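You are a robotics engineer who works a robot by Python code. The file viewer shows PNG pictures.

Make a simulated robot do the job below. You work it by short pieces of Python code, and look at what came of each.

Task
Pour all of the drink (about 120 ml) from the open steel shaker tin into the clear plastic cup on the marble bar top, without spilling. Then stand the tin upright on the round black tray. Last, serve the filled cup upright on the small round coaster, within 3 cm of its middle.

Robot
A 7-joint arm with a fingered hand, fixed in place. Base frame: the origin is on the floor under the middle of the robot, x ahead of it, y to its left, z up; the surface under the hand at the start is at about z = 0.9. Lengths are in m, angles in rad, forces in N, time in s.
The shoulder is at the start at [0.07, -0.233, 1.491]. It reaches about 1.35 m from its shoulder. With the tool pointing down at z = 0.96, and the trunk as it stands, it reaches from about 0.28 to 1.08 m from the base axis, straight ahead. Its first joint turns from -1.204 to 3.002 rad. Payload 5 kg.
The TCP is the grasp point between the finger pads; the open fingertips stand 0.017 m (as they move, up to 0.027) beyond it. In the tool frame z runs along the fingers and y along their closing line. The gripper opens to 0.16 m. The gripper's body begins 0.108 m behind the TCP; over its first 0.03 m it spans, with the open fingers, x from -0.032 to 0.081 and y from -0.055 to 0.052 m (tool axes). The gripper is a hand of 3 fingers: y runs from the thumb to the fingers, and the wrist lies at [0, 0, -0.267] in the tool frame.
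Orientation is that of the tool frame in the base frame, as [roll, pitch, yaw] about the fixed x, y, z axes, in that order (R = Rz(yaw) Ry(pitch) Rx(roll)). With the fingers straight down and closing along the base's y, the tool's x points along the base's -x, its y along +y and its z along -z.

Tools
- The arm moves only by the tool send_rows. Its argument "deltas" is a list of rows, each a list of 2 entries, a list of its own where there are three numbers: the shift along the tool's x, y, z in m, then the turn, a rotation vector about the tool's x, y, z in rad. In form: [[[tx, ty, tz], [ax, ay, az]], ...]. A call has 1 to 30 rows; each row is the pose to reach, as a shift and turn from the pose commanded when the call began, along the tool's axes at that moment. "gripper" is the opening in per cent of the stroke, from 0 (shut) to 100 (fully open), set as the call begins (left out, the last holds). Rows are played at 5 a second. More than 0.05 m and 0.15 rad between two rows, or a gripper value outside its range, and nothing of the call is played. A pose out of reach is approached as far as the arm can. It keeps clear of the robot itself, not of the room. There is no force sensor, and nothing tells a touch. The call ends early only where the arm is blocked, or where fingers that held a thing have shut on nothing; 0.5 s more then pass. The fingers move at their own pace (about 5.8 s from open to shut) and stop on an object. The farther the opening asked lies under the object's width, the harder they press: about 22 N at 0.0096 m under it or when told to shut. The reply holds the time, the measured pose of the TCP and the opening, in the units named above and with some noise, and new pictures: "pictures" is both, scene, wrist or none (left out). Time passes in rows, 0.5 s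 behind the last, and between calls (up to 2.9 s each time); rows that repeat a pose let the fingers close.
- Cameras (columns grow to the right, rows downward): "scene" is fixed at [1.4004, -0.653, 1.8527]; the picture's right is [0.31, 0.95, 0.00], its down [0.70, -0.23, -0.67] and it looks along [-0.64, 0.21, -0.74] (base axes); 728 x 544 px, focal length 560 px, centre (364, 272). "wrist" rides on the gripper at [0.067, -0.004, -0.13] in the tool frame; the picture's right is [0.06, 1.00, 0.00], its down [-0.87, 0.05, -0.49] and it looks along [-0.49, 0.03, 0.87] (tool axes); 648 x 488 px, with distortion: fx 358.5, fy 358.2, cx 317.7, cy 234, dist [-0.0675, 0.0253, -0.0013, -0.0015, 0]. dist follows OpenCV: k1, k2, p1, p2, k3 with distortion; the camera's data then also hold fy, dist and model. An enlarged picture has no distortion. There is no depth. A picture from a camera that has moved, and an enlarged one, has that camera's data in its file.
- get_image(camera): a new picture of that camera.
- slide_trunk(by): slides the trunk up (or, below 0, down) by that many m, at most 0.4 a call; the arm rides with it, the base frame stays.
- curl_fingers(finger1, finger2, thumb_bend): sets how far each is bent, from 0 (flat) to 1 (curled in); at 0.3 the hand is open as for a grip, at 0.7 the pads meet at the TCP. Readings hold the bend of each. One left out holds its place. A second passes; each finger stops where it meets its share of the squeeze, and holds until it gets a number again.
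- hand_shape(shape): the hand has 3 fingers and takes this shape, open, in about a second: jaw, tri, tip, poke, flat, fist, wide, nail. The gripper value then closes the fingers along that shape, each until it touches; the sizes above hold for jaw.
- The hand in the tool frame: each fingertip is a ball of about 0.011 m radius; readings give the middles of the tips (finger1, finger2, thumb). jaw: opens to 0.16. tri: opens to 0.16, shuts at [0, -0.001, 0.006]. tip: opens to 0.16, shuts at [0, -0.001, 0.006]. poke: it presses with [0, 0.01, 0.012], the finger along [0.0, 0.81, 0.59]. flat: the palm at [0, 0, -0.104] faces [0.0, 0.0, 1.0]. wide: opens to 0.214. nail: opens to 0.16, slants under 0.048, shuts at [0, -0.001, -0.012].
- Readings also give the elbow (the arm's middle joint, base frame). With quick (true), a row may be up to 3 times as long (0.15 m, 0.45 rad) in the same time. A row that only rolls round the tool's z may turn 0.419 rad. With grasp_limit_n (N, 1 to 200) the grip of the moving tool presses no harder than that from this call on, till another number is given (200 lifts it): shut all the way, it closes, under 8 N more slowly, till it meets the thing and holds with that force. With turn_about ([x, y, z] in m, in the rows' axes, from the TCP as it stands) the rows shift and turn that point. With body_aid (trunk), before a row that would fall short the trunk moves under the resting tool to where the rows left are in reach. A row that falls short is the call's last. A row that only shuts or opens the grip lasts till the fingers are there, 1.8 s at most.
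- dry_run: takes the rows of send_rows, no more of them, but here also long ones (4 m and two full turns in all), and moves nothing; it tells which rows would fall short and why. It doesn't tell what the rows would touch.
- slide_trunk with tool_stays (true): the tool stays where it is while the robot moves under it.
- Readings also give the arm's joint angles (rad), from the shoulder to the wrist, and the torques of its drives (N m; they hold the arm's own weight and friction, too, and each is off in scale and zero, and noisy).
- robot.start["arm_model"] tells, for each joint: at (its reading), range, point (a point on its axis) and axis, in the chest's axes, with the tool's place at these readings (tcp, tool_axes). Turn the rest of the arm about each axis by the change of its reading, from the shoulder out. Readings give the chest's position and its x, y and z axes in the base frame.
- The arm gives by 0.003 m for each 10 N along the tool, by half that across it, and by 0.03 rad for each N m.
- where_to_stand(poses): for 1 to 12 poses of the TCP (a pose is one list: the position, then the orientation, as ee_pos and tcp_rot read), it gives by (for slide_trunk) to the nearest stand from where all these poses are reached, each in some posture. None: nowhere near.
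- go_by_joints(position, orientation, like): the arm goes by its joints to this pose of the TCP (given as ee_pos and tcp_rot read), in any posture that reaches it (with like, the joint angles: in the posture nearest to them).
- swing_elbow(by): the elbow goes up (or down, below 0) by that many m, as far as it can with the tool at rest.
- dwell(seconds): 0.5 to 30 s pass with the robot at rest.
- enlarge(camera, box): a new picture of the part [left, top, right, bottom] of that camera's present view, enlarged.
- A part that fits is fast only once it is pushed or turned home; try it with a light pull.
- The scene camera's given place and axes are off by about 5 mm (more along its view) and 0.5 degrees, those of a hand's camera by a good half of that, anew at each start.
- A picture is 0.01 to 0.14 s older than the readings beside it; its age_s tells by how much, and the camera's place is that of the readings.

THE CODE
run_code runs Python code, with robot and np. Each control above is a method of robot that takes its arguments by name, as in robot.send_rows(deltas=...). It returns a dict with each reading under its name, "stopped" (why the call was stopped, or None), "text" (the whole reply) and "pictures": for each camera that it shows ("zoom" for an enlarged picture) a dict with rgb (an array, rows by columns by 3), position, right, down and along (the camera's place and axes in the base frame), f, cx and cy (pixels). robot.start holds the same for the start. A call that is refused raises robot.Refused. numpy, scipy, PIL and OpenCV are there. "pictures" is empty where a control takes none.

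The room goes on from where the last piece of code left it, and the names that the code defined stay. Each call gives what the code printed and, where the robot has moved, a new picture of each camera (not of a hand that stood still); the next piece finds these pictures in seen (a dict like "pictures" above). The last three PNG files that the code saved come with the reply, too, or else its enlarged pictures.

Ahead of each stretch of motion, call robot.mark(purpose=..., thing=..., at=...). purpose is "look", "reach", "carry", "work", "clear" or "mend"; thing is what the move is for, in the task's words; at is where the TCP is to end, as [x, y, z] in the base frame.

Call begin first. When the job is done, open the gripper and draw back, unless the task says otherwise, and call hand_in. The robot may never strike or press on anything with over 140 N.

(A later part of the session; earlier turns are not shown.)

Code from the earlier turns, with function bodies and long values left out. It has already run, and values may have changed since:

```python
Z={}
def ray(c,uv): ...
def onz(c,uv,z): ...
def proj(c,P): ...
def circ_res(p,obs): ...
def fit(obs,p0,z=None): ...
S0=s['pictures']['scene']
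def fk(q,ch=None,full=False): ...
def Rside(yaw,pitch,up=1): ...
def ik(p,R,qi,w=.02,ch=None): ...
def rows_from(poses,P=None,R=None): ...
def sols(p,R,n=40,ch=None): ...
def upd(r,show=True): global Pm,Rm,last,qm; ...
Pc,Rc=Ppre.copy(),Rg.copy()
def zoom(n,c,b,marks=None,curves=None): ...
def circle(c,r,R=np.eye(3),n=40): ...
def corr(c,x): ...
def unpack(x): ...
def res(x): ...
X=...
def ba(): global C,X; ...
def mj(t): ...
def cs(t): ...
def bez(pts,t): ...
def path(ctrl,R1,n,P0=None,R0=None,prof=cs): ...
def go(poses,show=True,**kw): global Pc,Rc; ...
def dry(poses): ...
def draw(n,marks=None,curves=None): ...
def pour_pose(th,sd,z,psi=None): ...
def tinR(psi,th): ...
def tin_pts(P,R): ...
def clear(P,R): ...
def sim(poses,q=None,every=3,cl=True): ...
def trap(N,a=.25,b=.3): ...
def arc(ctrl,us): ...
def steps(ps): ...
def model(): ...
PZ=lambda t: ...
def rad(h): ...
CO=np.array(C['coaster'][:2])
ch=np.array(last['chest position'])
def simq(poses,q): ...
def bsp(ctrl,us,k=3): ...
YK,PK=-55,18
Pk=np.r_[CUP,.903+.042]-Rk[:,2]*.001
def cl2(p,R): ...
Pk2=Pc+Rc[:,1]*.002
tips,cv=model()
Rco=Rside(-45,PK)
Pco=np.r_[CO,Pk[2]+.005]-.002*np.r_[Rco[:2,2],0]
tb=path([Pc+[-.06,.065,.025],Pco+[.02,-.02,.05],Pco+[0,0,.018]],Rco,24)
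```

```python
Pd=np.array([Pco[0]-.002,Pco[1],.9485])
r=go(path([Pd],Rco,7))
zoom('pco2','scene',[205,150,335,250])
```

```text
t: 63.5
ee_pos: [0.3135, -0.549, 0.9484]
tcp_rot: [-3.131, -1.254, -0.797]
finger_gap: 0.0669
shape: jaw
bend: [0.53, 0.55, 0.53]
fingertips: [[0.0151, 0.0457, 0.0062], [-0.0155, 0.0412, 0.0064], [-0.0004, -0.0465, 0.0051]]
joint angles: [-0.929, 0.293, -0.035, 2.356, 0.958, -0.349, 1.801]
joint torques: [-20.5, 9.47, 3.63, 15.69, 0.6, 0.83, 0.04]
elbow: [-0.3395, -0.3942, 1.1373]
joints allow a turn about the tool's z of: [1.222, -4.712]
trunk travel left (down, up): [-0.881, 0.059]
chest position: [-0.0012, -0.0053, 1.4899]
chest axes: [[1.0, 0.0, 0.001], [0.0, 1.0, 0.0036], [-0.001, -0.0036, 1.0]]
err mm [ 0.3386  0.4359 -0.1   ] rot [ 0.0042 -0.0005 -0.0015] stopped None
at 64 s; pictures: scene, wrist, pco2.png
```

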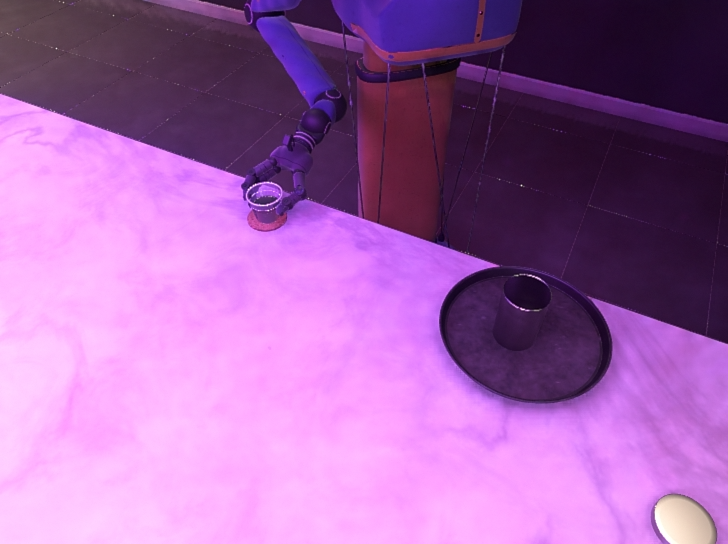

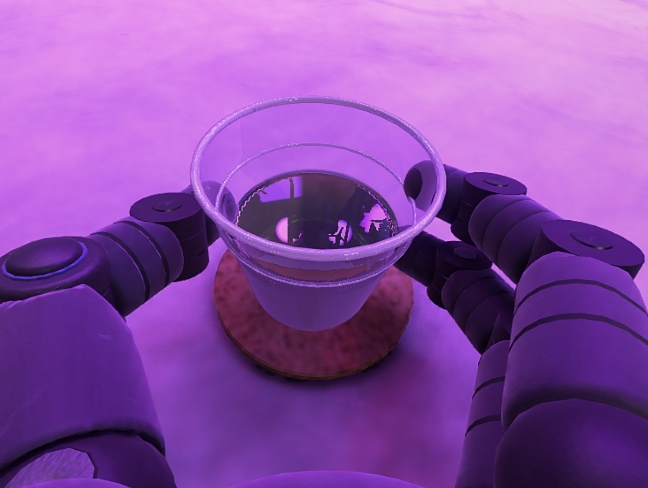

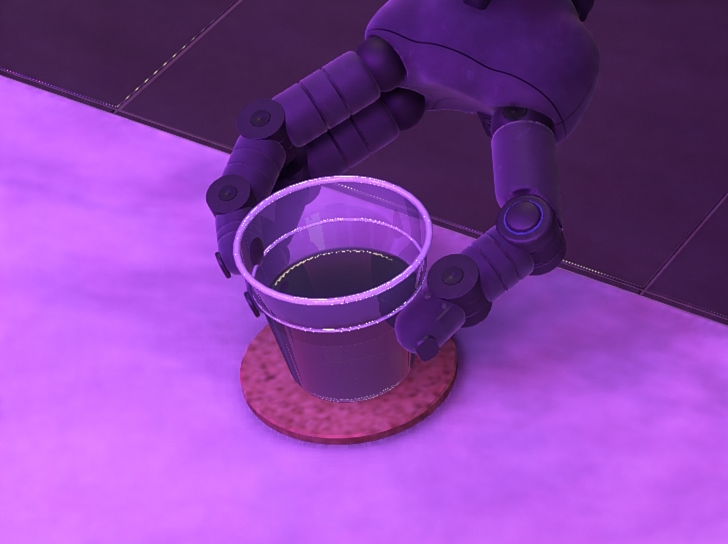

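```python
fw=np.array([np.cos(np.radians(-45)),np.sin(np.radians(-45)),0])
for bk,up,pt in((.06,.14,-5),(.08,.14,-10),(.04,.15,-5),(.1,.1,-10)):
    ps=path([Pc-fw*bk*.7+[0,0,up*.4],Pc-fw*bk+[0,0,up]],Rside(-45,pt),10)
    q,m,e,els=simq(ps,qm);print(bk,up,pt,q.round(2),round(m,2),round(e,3),els[-1].round(2),fk(q,ch,True)[2][5].round(2));dry(ps)
```

```text
0.06 0.14 -5 [-1.03  0.21 -0.1   2.46  1.03  0.15  1.72] 0.06 0.0 [-0.38 -0.34  1.18] [ 0.08 -0.32  1.07]
every row is in reach
fingertips at the last pose, as now bent (base frame): [[0.242, -0.542, 1.104], [0.247, -0.541, 1.074], [0.307, -0.478, 1.089]]
0.08 0.14 -10 [-1.04  0.18 -0.12  2.41  1.05  0.29  1.75] 0.1 0.0 [-0.39 -0.33  1.18] [ 0.07 -0.31  1.04]
every row is in reach
fingertips at the last pose, as now bent (base frame): [[0.227, -0.527, 1.104], [0.234, -0.528, 1.075], [0.293, -0.464, 1.089]]
0.04 0.15 -5 [-1.01  0.23 -0.07  2.47  1.02  0.1   1.71] 0.05 0.0 [-0.38 -0.35  1.17] [ 0.1  -0.33  1.08]
every row is in reach
fingertips at the last pose, as now bent (base frame): [[0.256, -0.556, 1.114], [0.261, -0.555, 1.084], [0.321, -0.492, 1.099]]
0.1 0.1 -10 [-1.03  0.16 -0.15  2.33  1.07  0.36  1.8 ] 0.12 0.0 [-0.39 -0.31  1.17] [ 0.06 -0.29  1.  ]
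every row is in reach
fingertips at the last pose, as now bent (base frame): [[0.213, -0.513, 1.064], [0.22, -0.514, 1.035], [0.279, -0.45, 1.049]]
at 64 s; pictures: scene, wrist
```

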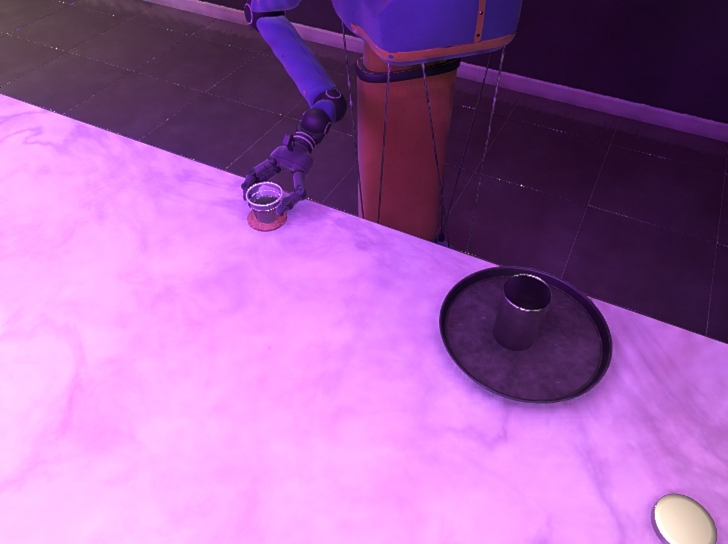

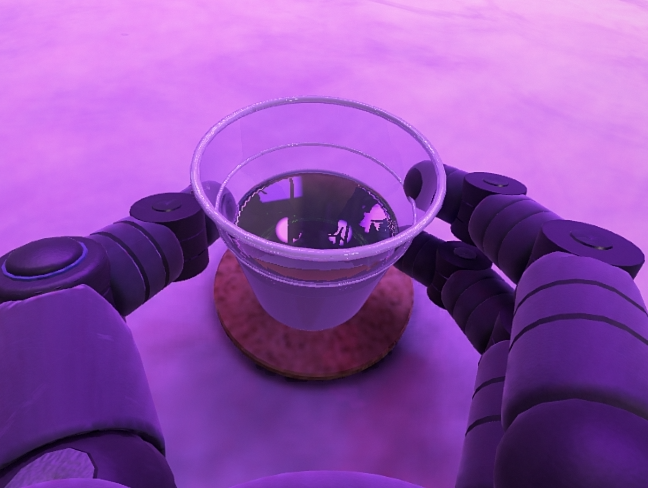

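```python
Pend=Pc-fw*.085+[0,0,.145]
robot.mark(purpose='clear',thing='filled cup on the coaster',at=list(map(float,Pend)))
r=go([(Pc,Rc)],gripper=100,show=False);print(r['finger_gap'],r['fingertips'])
if r['finger_gap']>.112:
    r=go(path([Pc-fw*.06+[0,0,.055],Pend],Rside(-45,-10),11))
zoom('fin1','scene',[220,165,315,245],curves=[circle(np.r_[CO,.9758+.005],.045),circle(np.r_[CO,.908],.0496)])
zoom('fin2','scene',[430,250,625,410])
```

```text
err mm [ 0.6386 -0.2641 -0.6   ] rot [ 0.0042 -0.0005 -0.0015] stopped None
0.1583 [[0.0155, 0.0887, 0.0074], [-0.0148, 0.0908, 0.0056], [-0.0008, -0.0912, 0.0046]]
t: 67.9
ee_pos: [0.2534, -0.4888, 1.0932]
tcp_rot: [-0.018, -1.397, 2.372]
finger_gap: 0.1595
shape: jaw
bend: [0.3, 0.3, 0.3]
fingertips: [[0.0155, 0.0898, 0.0061], [-0.0151, 0.0907, 0.0056], [0.0001, -0.0924, 0.005]]
joint angles: [-1.045, 0.175, -0.145, 2.426, 1.052, 0.312, 1.724]
joint torques: [-24.23, 4.82, 1.84, 17.02, 0.71, 1.52, 0.04]
elbow: [-0.3926, -0.3231, 1.1791]
joints allow a turn about the tool's z of: [1.222, -4.712]
trunk travel left (down, up): [-0.881, 0.059]
chest position: [-0.0015, -0.005, 1.4914]
chest axes: [[1.0, 0.0, 0.0014], [0.0, 1.0, 0.0032], [-0.0014, -0.0032, 1.0]]
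err mm [ 0.3427  0.5318 -0.3   ] rot [ 0.0027 -0.0017 -0.0019] stopped None
at 68 s; pictures: scene, wrist, fin1.png, fin2.png
```

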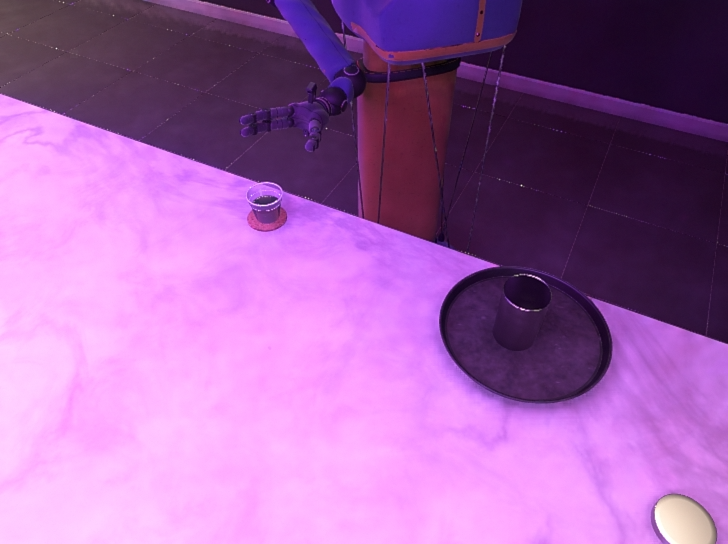

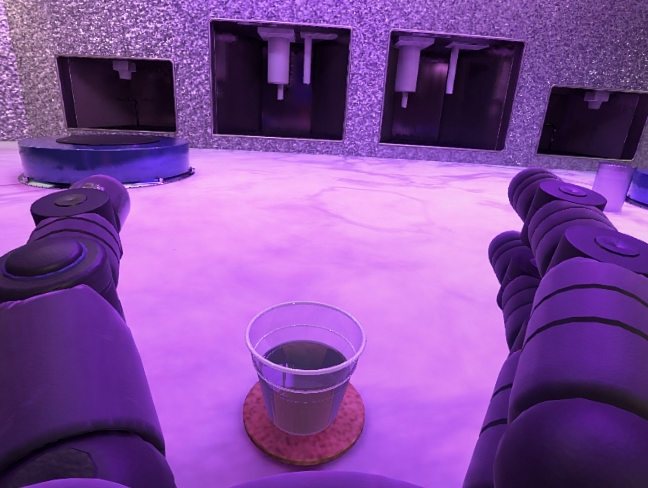

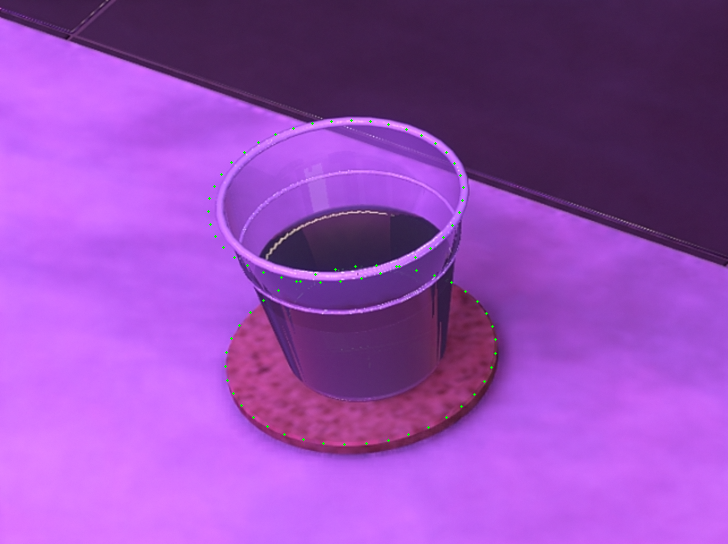

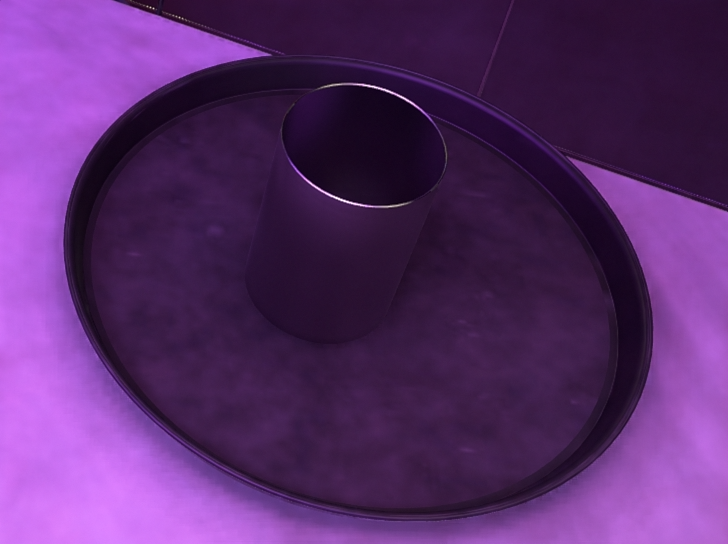

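```python
f,_=fit([(corr(Z['fin1'],X),[(215,208),(355,117),(469,187),(325,280),(260,142),(430,135),(420,252),(245,257)])],[.316,-.55,.981,.045],.981)
print(f,np.linalg.norm(f[:2]-CO))
zoom('fin3','scene',[60,260,240,395]);zoom('fin4','scene',[150,220,450,445])
```

```text
[ 0.3155 -0.5488  0.981   0.0448] 0.0022218790572388074
at 68 s; pictures: fin3.png, fin4.png
```

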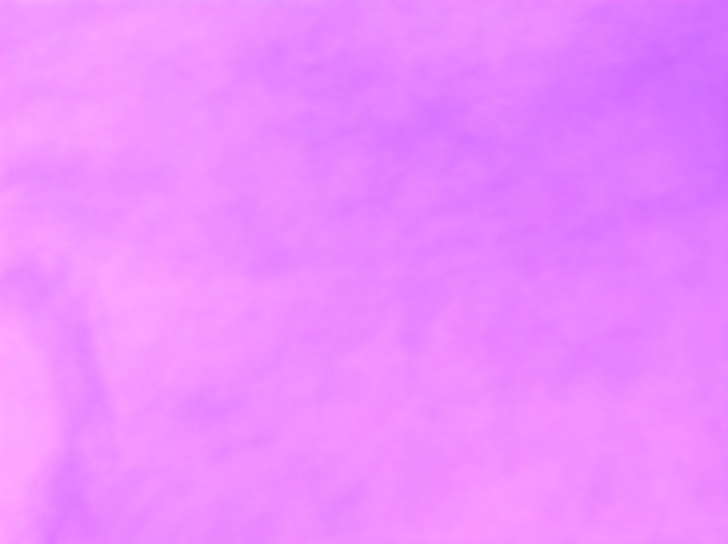

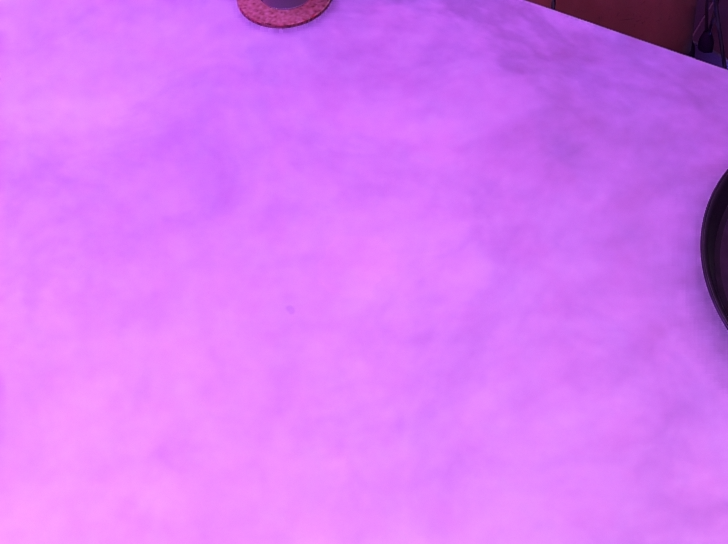

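```python
zoom('fin5','scene',[239,325,299,370])
print(S0['rgb'][345:351,266:273,0]);print(seen['scene']['rgb'][345:351,266:273,0]);print(onz(corr(S0,X),[(269,347)],.903))
```

```text
[[255 255 255 255 255 255 255]
 [255 255 254 254 254 255 255]
 [255 254 255 255 255 254 255]
 [255 255 255 255 255 255 255]
 [255 255 255 255 255 255 255]
 [255 254 255 255 255 255 255]]
[[254 255 255 255 255 255 255]
 [255 255 252 251 253 255 254]
 [255 254 246 247 249 254 255]
 [255 255 249 246 247 253 255]
 [255 255 255 249 249 255 255]
 [254 254 255 255 255 255 255]]
[[ 0.7056 -0.6249  0.903 ]]
at 68 s; pictures: fin5.png
```

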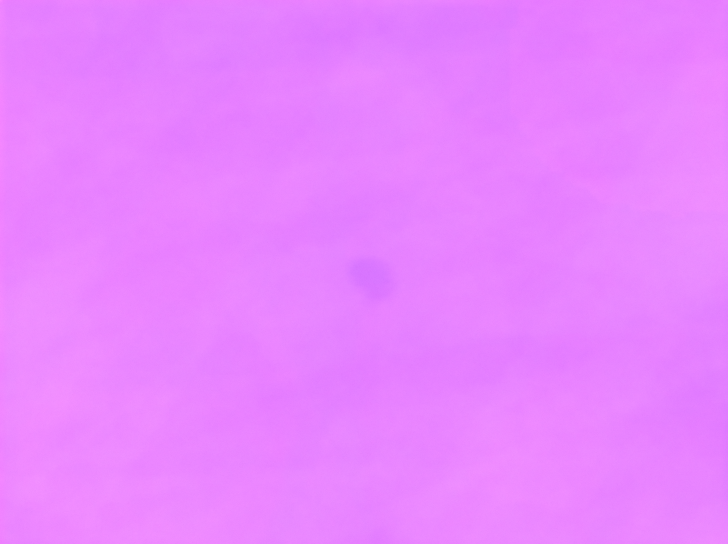

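Request:
hand_in()

```text
Handed in.
```

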